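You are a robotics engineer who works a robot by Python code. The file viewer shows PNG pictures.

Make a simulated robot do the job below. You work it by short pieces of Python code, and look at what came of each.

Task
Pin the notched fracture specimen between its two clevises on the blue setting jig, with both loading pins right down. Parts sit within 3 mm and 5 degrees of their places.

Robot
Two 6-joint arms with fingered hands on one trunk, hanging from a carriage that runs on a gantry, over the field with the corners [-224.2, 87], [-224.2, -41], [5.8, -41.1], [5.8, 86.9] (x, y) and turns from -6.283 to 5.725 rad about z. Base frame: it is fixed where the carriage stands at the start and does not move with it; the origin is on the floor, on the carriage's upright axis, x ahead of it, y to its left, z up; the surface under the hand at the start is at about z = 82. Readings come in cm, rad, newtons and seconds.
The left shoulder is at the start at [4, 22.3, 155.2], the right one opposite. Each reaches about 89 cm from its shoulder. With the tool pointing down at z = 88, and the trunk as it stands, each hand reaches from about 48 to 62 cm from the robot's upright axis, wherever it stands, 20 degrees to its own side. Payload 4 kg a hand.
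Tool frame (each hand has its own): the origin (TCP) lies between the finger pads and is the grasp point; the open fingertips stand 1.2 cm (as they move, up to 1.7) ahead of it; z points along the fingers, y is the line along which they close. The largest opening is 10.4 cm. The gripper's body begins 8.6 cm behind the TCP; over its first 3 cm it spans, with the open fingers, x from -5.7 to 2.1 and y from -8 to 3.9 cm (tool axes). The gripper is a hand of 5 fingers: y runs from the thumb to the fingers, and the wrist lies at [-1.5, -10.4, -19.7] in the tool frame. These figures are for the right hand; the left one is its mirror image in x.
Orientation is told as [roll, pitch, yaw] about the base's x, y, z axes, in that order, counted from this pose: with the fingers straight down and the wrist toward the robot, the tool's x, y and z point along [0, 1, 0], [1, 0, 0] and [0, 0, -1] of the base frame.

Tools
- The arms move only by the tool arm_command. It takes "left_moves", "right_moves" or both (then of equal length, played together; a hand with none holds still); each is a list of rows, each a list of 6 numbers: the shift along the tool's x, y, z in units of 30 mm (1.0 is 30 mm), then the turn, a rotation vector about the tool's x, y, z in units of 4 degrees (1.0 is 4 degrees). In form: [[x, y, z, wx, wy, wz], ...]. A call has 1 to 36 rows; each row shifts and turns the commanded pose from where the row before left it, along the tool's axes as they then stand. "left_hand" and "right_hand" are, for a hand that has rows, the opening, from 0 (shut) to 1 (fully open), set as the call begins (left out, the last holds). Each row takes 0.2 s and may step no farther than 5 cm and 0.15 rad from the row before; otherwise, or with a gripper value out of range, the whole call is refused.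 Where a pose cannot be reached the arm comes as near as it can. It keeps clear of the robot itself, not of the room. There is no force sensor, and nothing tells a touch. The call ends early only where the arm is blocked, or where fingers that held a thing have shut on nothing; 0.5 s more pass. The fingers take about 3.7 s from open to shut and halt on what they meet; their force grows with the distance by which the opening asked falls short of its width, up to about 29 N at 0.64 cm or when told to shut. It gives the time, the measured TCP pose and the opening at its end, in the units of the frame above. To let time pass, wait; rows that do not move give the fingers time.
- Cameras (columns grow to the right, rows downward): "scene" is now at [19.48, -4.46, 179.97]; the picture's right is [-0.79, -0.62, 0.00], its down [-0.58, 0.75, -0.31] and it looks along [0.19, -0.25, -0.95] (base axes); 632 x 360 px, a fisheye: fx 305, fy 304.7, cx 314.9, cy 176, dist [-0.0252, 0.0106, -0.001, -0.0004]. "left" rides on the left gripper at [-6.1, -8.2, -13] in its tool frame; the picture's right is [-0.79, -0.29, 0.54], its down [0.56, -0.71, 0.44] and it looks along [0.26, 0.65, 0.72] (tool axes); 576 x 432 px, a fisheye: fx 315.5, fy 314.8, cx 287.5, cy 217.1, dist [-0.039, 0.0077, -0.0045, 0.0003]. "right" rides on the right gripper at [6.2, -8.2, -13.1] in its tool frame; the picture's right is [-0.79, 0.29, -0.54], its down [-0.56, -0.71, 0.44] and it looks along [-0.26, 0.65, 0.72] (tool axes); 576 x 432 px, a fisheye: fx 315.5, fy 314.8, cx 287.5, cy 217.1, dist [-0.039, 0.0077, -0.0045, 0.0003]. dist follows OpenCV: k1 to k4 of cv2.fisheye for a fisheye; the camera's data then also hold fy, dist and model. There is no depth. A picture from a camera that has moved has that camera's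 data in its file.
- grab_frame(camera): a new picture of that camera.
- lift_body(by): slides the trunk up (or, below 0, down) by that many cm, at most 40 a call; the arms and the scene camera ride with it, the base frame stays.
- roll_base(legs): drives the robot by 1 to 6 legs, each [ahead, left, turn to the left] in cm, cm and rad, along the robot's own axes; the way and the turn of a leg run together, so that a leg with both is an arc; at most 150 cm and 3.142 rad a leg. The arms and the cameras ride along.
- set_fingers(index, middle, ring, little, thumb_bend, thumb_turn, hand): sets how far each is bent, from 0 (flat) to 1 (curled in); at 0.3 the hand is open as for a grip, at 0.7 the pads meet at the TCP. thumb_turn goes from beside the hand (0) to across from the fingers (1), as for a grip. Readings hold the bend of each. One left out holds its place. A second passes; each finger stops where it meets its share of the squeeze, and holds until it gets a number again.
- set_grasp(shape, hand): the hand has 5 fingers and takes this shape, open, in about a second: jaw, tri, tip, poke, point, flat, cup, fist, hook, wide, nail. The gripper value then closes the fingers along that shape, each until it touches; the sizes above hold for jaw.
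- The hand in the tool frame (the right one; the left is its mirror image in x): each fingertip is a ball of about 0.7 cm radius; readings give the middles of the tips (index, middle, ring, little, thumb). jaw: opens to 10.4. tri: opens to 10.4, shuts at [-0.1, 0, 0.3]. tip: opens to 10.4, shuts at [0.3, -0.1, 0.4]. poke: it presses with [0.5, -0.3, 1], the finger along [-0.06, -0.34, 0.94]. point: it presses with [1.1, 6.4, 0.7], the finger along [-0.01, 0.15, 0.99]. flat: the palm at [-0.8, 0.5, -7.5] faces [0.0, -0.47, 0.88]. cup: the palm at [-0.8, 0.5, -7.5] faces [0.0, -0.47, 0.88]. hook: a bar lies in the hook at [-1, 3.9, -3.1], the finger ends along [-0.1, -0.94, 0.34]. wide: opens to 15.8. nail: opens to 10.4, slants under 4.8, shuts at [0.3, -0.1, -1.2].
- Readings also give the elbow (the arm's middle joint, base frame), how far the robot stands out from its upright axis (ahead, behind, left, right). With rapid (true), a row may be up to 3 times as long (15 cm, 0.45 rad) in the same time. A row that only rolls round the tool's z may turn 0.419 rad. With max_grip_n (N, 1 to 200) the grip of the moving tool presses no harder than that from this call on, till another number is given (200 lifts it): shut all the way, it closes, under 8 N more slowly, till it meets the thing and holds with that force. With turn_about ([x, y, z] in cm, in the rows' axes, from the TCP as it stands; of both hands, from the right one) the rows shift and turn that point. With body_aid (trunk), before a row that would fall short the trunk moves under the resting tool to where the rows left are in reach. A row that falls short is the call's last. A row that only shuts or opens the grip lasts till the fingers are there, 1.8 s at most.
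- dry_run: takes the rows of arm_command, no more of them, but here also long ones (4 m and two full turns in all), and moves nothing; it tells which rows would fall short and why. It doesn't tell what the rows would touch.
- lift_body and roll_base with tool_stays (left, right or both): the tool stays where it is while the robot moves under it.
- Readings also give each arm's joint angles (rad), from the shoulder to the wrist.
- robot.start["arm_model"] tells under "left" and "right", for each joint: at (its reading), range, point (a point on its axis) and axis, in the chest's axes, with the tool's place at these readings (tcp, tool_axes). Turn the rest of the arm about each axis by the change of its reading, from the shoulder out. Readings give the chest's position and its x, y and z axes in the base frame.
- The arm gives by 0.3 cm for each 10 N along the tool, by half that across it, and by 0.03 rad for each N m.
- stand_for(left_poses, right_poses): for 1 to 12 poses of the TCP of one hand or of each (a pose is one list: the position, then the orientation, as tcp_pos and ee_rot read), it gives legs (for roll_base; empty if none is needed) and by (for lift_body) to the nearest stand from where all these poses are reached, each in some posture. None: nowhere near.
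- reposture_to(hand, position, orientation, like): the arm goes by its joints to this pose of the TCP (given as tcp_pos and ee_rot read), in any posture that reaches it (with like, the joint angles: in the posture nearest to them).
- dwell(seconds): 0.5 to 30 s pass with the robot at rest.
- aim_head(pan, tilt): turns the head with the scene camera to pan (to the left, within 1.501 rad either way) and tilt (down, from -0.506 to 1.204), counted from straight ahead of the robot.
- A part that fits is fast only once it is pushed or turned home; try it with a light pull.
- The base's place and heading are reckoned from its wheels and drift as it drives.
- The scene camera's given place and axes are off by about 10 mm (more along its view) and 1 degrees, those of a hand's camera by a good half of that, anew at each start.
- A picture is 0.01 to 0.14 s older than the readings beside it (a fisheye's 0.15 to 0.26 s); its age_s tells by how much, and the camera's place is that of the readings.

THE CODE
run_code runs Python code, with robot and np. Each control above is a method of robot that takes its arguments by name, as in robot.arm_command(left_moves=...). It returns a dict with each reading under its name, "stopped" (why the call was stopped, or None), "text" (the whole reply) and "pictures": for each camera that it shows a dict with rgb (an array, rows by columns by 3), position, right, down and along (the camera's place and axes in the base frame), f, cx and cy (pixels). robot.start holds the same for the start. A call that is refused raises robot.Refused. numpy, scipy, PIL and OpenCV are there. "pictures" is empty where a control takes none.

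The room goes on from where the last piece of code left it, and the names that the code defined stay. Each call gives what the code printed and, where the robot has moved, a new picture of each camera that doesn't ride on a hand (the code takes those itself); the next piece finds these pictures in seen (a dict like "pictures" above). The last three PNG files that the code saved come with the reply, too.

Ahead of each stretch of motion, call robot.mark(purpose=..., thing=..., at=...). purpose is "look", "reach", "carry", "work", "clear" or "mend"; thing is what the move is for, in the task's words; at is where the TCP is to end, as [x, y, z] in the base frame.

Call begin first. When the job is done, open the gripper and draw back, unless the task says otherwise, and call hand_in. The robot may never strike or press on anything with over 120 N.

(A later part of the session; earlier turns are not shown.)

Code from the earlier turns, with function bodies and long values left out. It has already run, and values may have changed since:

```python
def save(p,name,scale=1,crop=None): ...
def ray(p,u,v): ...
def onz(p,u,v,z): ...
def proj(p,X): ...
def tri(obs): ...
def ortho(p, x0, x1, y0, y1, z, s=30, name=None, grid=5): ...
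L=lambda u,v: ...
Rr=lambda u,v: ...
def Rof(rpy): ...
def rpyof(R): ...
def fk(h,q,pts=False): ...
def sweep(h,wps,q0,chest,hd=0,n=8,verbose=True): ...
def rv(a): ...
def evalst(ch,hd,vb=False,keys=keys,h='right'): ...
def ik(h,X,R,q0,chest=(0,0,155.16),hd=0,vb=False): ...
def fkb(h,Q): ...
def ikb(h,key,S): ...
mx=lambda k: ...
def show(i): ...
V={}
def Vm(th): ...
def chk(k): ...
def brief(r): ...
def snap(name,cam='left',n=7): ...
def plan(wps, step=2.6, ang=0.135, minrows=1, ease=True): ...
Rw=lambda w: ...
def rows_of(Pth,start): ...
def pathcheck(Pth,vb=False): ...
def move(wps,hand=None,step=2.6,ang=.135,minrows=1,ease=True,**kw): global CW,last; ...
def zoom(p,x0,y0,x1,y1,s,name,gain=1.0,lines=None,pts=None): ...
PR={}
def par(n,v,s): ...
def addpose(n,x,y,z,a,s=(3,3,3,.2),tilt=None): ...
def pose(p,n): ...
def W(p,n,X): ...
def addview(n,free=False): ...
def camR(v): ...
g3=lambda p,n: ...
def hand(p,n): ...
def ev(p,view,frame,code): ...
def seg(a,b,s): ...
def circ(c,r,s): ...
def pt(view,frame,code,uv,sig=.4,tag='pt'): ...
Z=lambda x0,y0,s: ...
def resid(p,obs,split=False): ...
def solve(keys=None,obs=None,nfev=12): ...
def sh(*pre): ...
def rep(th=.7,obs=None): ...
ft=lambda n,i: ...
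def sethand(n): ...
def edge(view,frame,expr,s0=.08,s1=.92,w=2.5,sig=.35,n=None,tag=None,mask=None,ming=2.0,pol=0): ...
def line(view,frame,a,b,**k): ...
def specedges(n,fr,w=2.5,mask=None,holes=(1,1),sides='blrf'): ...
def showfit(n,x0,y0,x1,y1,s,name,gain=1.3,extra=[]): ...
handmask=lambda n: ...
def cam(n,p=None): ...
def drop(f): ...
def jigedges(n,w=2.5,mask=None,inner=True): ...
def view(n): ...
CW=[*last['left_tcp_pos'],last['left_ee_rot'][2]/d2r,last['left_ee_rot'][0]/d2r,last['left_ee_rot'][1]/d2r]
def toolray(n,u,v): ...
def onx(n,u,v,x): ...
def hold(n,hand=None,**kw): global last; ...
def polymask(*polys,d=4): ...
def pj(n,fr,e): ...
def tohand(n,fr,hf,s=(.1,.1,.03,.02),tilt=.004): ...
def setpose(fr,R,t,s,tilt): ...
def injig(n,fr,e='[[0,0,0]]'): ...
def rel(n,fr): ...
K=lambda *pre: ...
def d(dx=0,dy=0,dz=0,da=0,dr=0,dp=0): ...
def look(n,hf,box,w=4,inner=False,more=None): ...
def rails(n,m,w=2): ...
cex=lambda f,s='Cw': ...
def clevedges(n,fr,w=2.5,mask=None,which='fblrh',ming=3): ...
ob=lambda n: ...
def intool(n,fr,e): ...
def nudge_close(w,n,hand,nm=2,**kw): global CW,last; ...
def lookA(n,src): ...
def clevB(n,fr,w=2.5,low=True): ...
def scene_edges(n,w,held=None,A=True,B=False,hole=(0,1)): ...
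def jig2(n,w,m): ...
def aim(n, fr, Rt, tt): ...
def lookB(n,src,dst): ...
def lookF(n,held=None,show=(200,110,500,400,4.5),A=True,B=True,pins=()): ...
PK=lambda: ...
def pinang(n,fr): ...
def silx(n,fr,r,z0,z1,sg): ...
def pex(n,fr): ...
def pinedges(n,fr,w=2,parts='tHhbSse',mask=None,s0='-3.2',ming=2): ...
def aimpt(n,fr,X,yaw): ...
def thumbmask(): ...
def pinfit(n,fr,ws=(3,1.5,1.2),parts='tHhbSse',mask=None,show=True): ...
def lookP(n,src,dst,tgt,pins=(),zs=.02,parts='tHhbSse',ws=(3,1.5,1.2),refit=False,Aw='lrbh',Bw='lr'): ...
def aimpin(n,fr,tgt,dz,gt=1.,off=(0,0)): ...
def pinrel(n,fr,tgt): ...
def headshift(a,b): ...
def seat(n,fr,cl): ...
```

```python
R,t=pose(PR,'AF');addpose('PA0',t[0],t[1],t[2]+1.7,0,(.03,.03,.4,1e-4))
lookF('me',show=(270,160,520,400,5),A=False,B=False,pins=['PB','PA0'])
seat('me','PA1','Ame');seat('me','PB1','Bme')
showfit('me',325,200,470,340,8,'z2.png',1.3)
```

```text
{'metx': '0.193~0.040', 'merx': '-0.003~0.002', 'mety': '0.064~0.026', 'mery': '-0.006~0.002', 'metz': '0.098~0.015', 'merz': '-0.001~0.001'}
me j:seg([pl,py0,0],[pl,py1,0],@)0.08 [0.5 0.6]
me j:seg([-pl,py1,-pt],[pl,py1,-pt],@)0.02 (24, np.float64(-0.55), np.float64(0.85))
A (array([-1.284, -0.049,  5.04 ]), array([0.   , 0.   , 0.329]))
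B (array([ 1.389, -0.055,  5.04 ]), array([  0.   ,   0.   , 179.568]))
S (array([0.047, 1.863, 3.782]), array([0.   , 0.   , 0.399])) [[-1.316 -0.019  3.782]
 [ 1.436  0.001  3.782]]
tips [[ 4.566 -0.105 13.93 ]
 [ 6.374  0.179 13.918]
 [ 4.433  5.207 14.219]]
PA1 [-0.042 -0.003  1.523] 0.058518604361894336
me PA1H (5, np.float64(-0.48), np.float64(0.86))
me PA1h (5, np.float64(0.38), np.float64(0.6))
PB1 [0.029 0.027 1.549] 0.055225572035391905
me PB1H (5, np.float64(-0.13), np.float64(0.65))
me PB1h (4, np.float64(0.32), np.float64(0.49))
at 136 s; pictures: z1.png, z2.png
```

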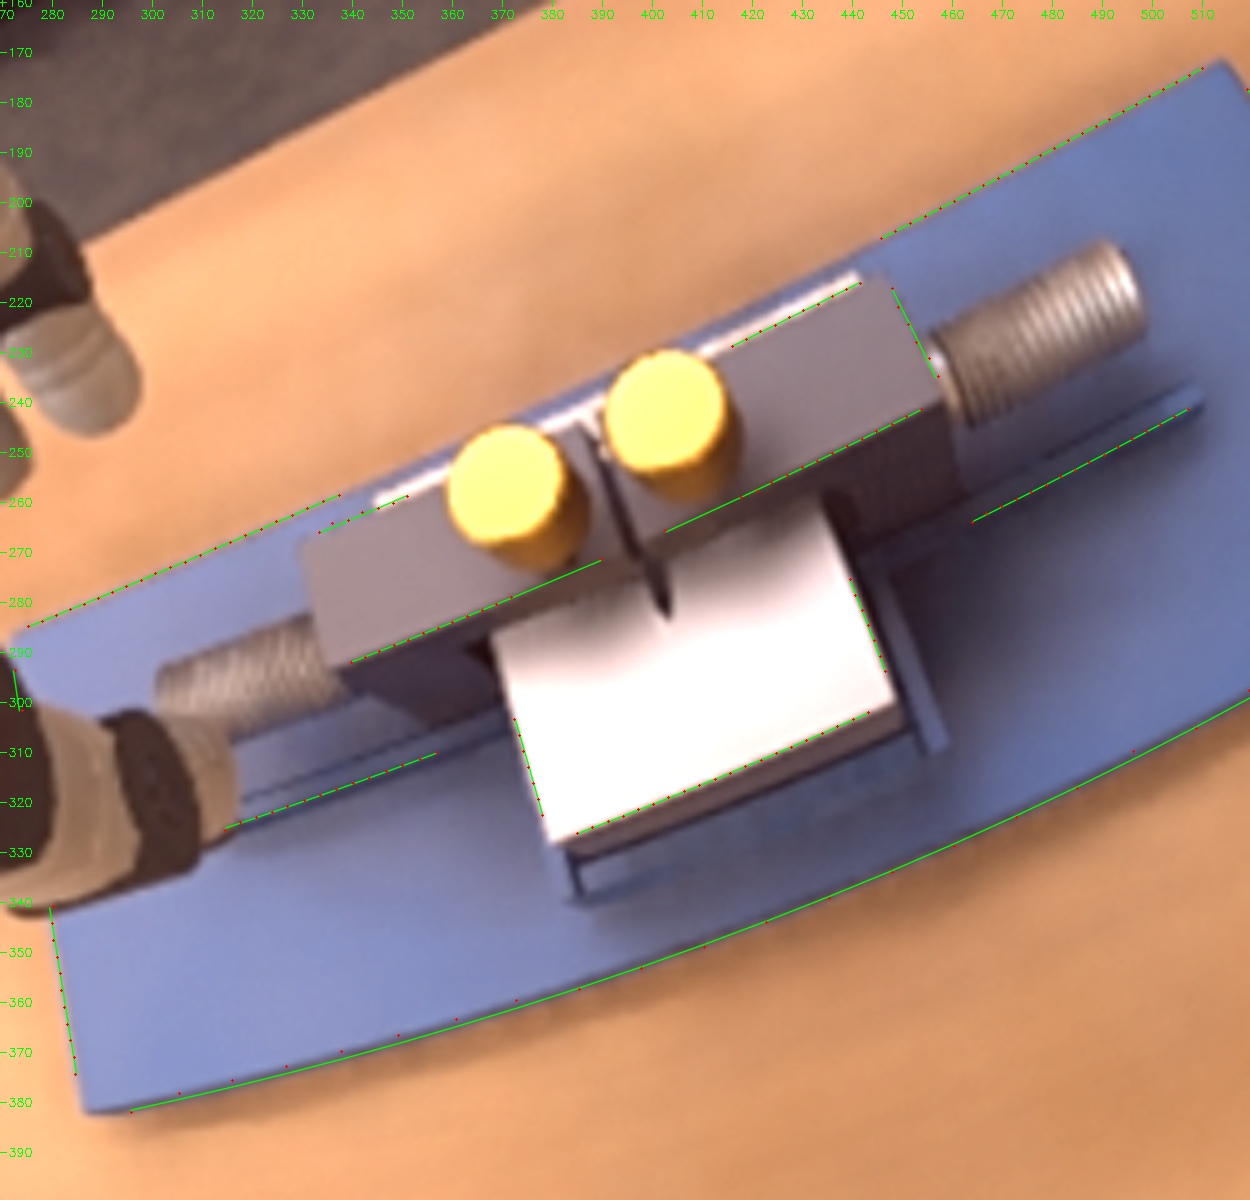

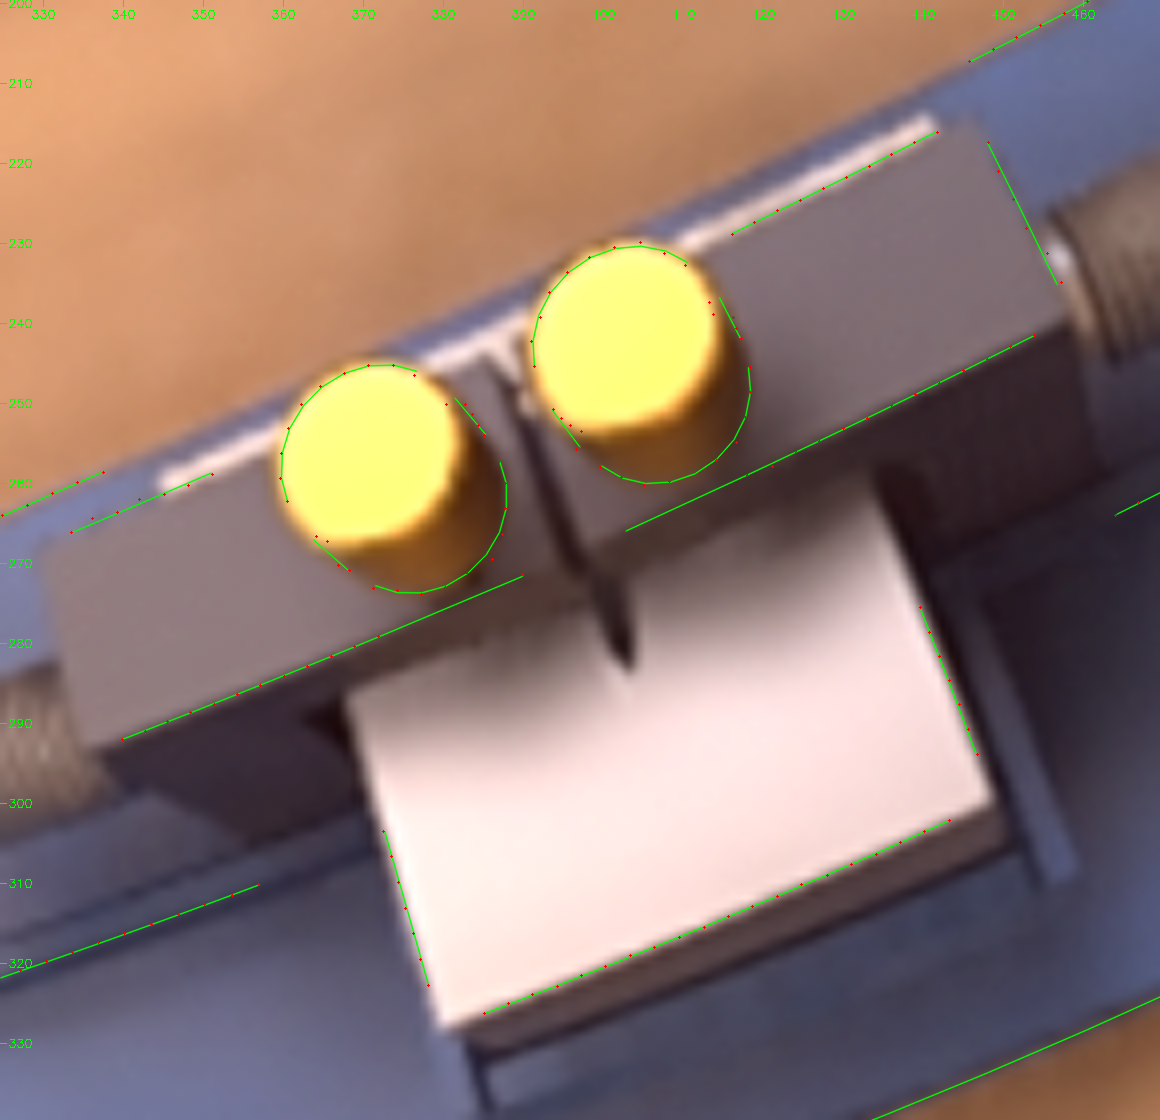

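```python
robot.mark(purpose='clear',thing='second loading pin',at=[49.5,-27,105])
r=move([[49.5,-27,105,-80,0,1]],hand=1.0,step=1.4)
view('mf'); save(V['mf'],'z0.png',2)
```

```text
{'n': 9, 'err': np.float64(0.01), 'margin': np.float64(0.28), 'sing': np.float64(0.36), 'maxstep': np.float64(0.12)} [ 49.5 -27.  105.  -80.    0.    1. ]
{'stopped': None, 'time': 138.1, 'left_tcp_pos': [49.52, -26.95, 105.09], 'left_ee_rot': [0.001, 0.016, -1.402], 'left_finger_gap': 9.76, 'left_bend': [0.3, 0.3, 0.95, 0.96, 0.35, 0.98], 'left_fingertips': [[-1.03, 5.87, 0.23], [1.03, 5.77, 0.41], [2.64, -0.69, -5.54], [4.17, -0.9, -6.21], [-0.03, -5.87, 0.1]], 'left_joint angles': [-0.88, 1.115, 0.0, 2.035, 0.588, -0.351, 0.25], 'chest position': [-2.17, -26.01, 155.22]}
at 138 s; pictures: scene, z0.png
```

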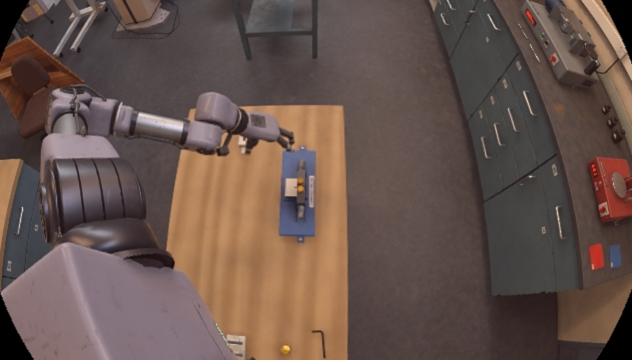

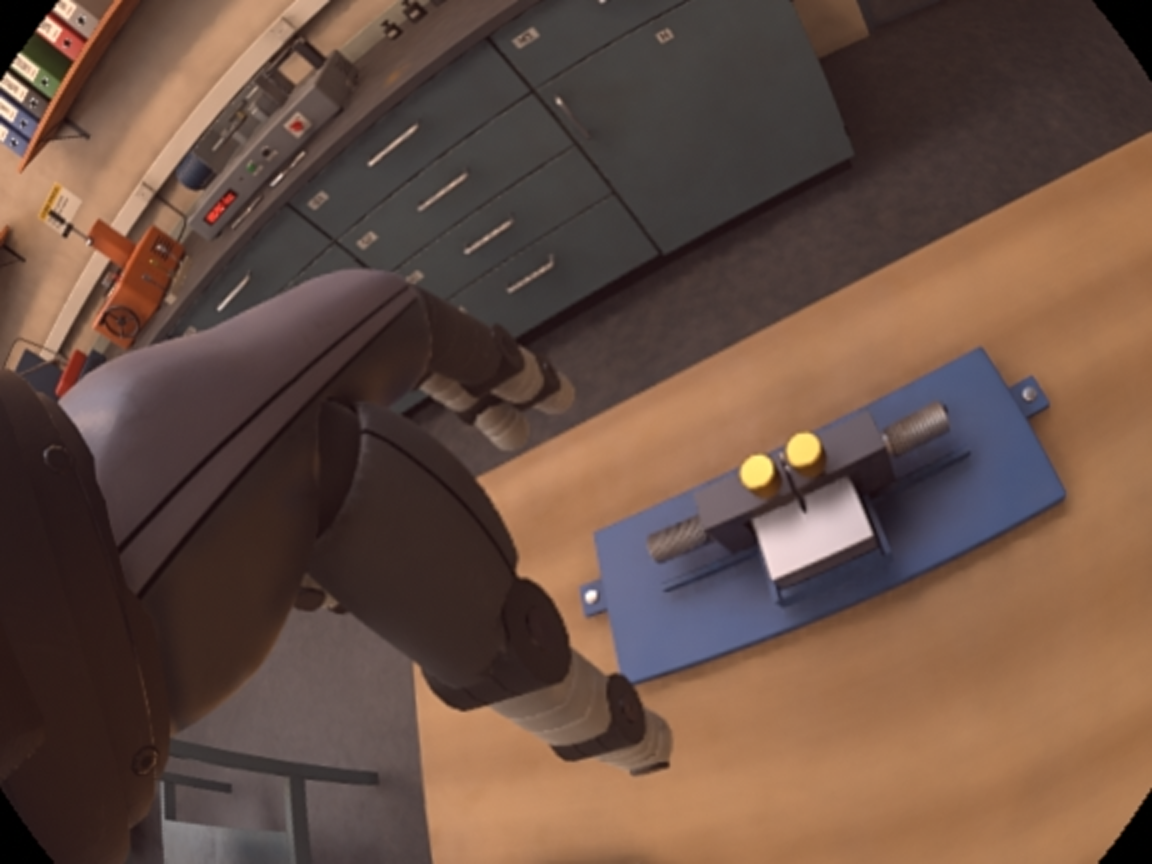

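Request:
hand_in()

```text
Handed in.
```

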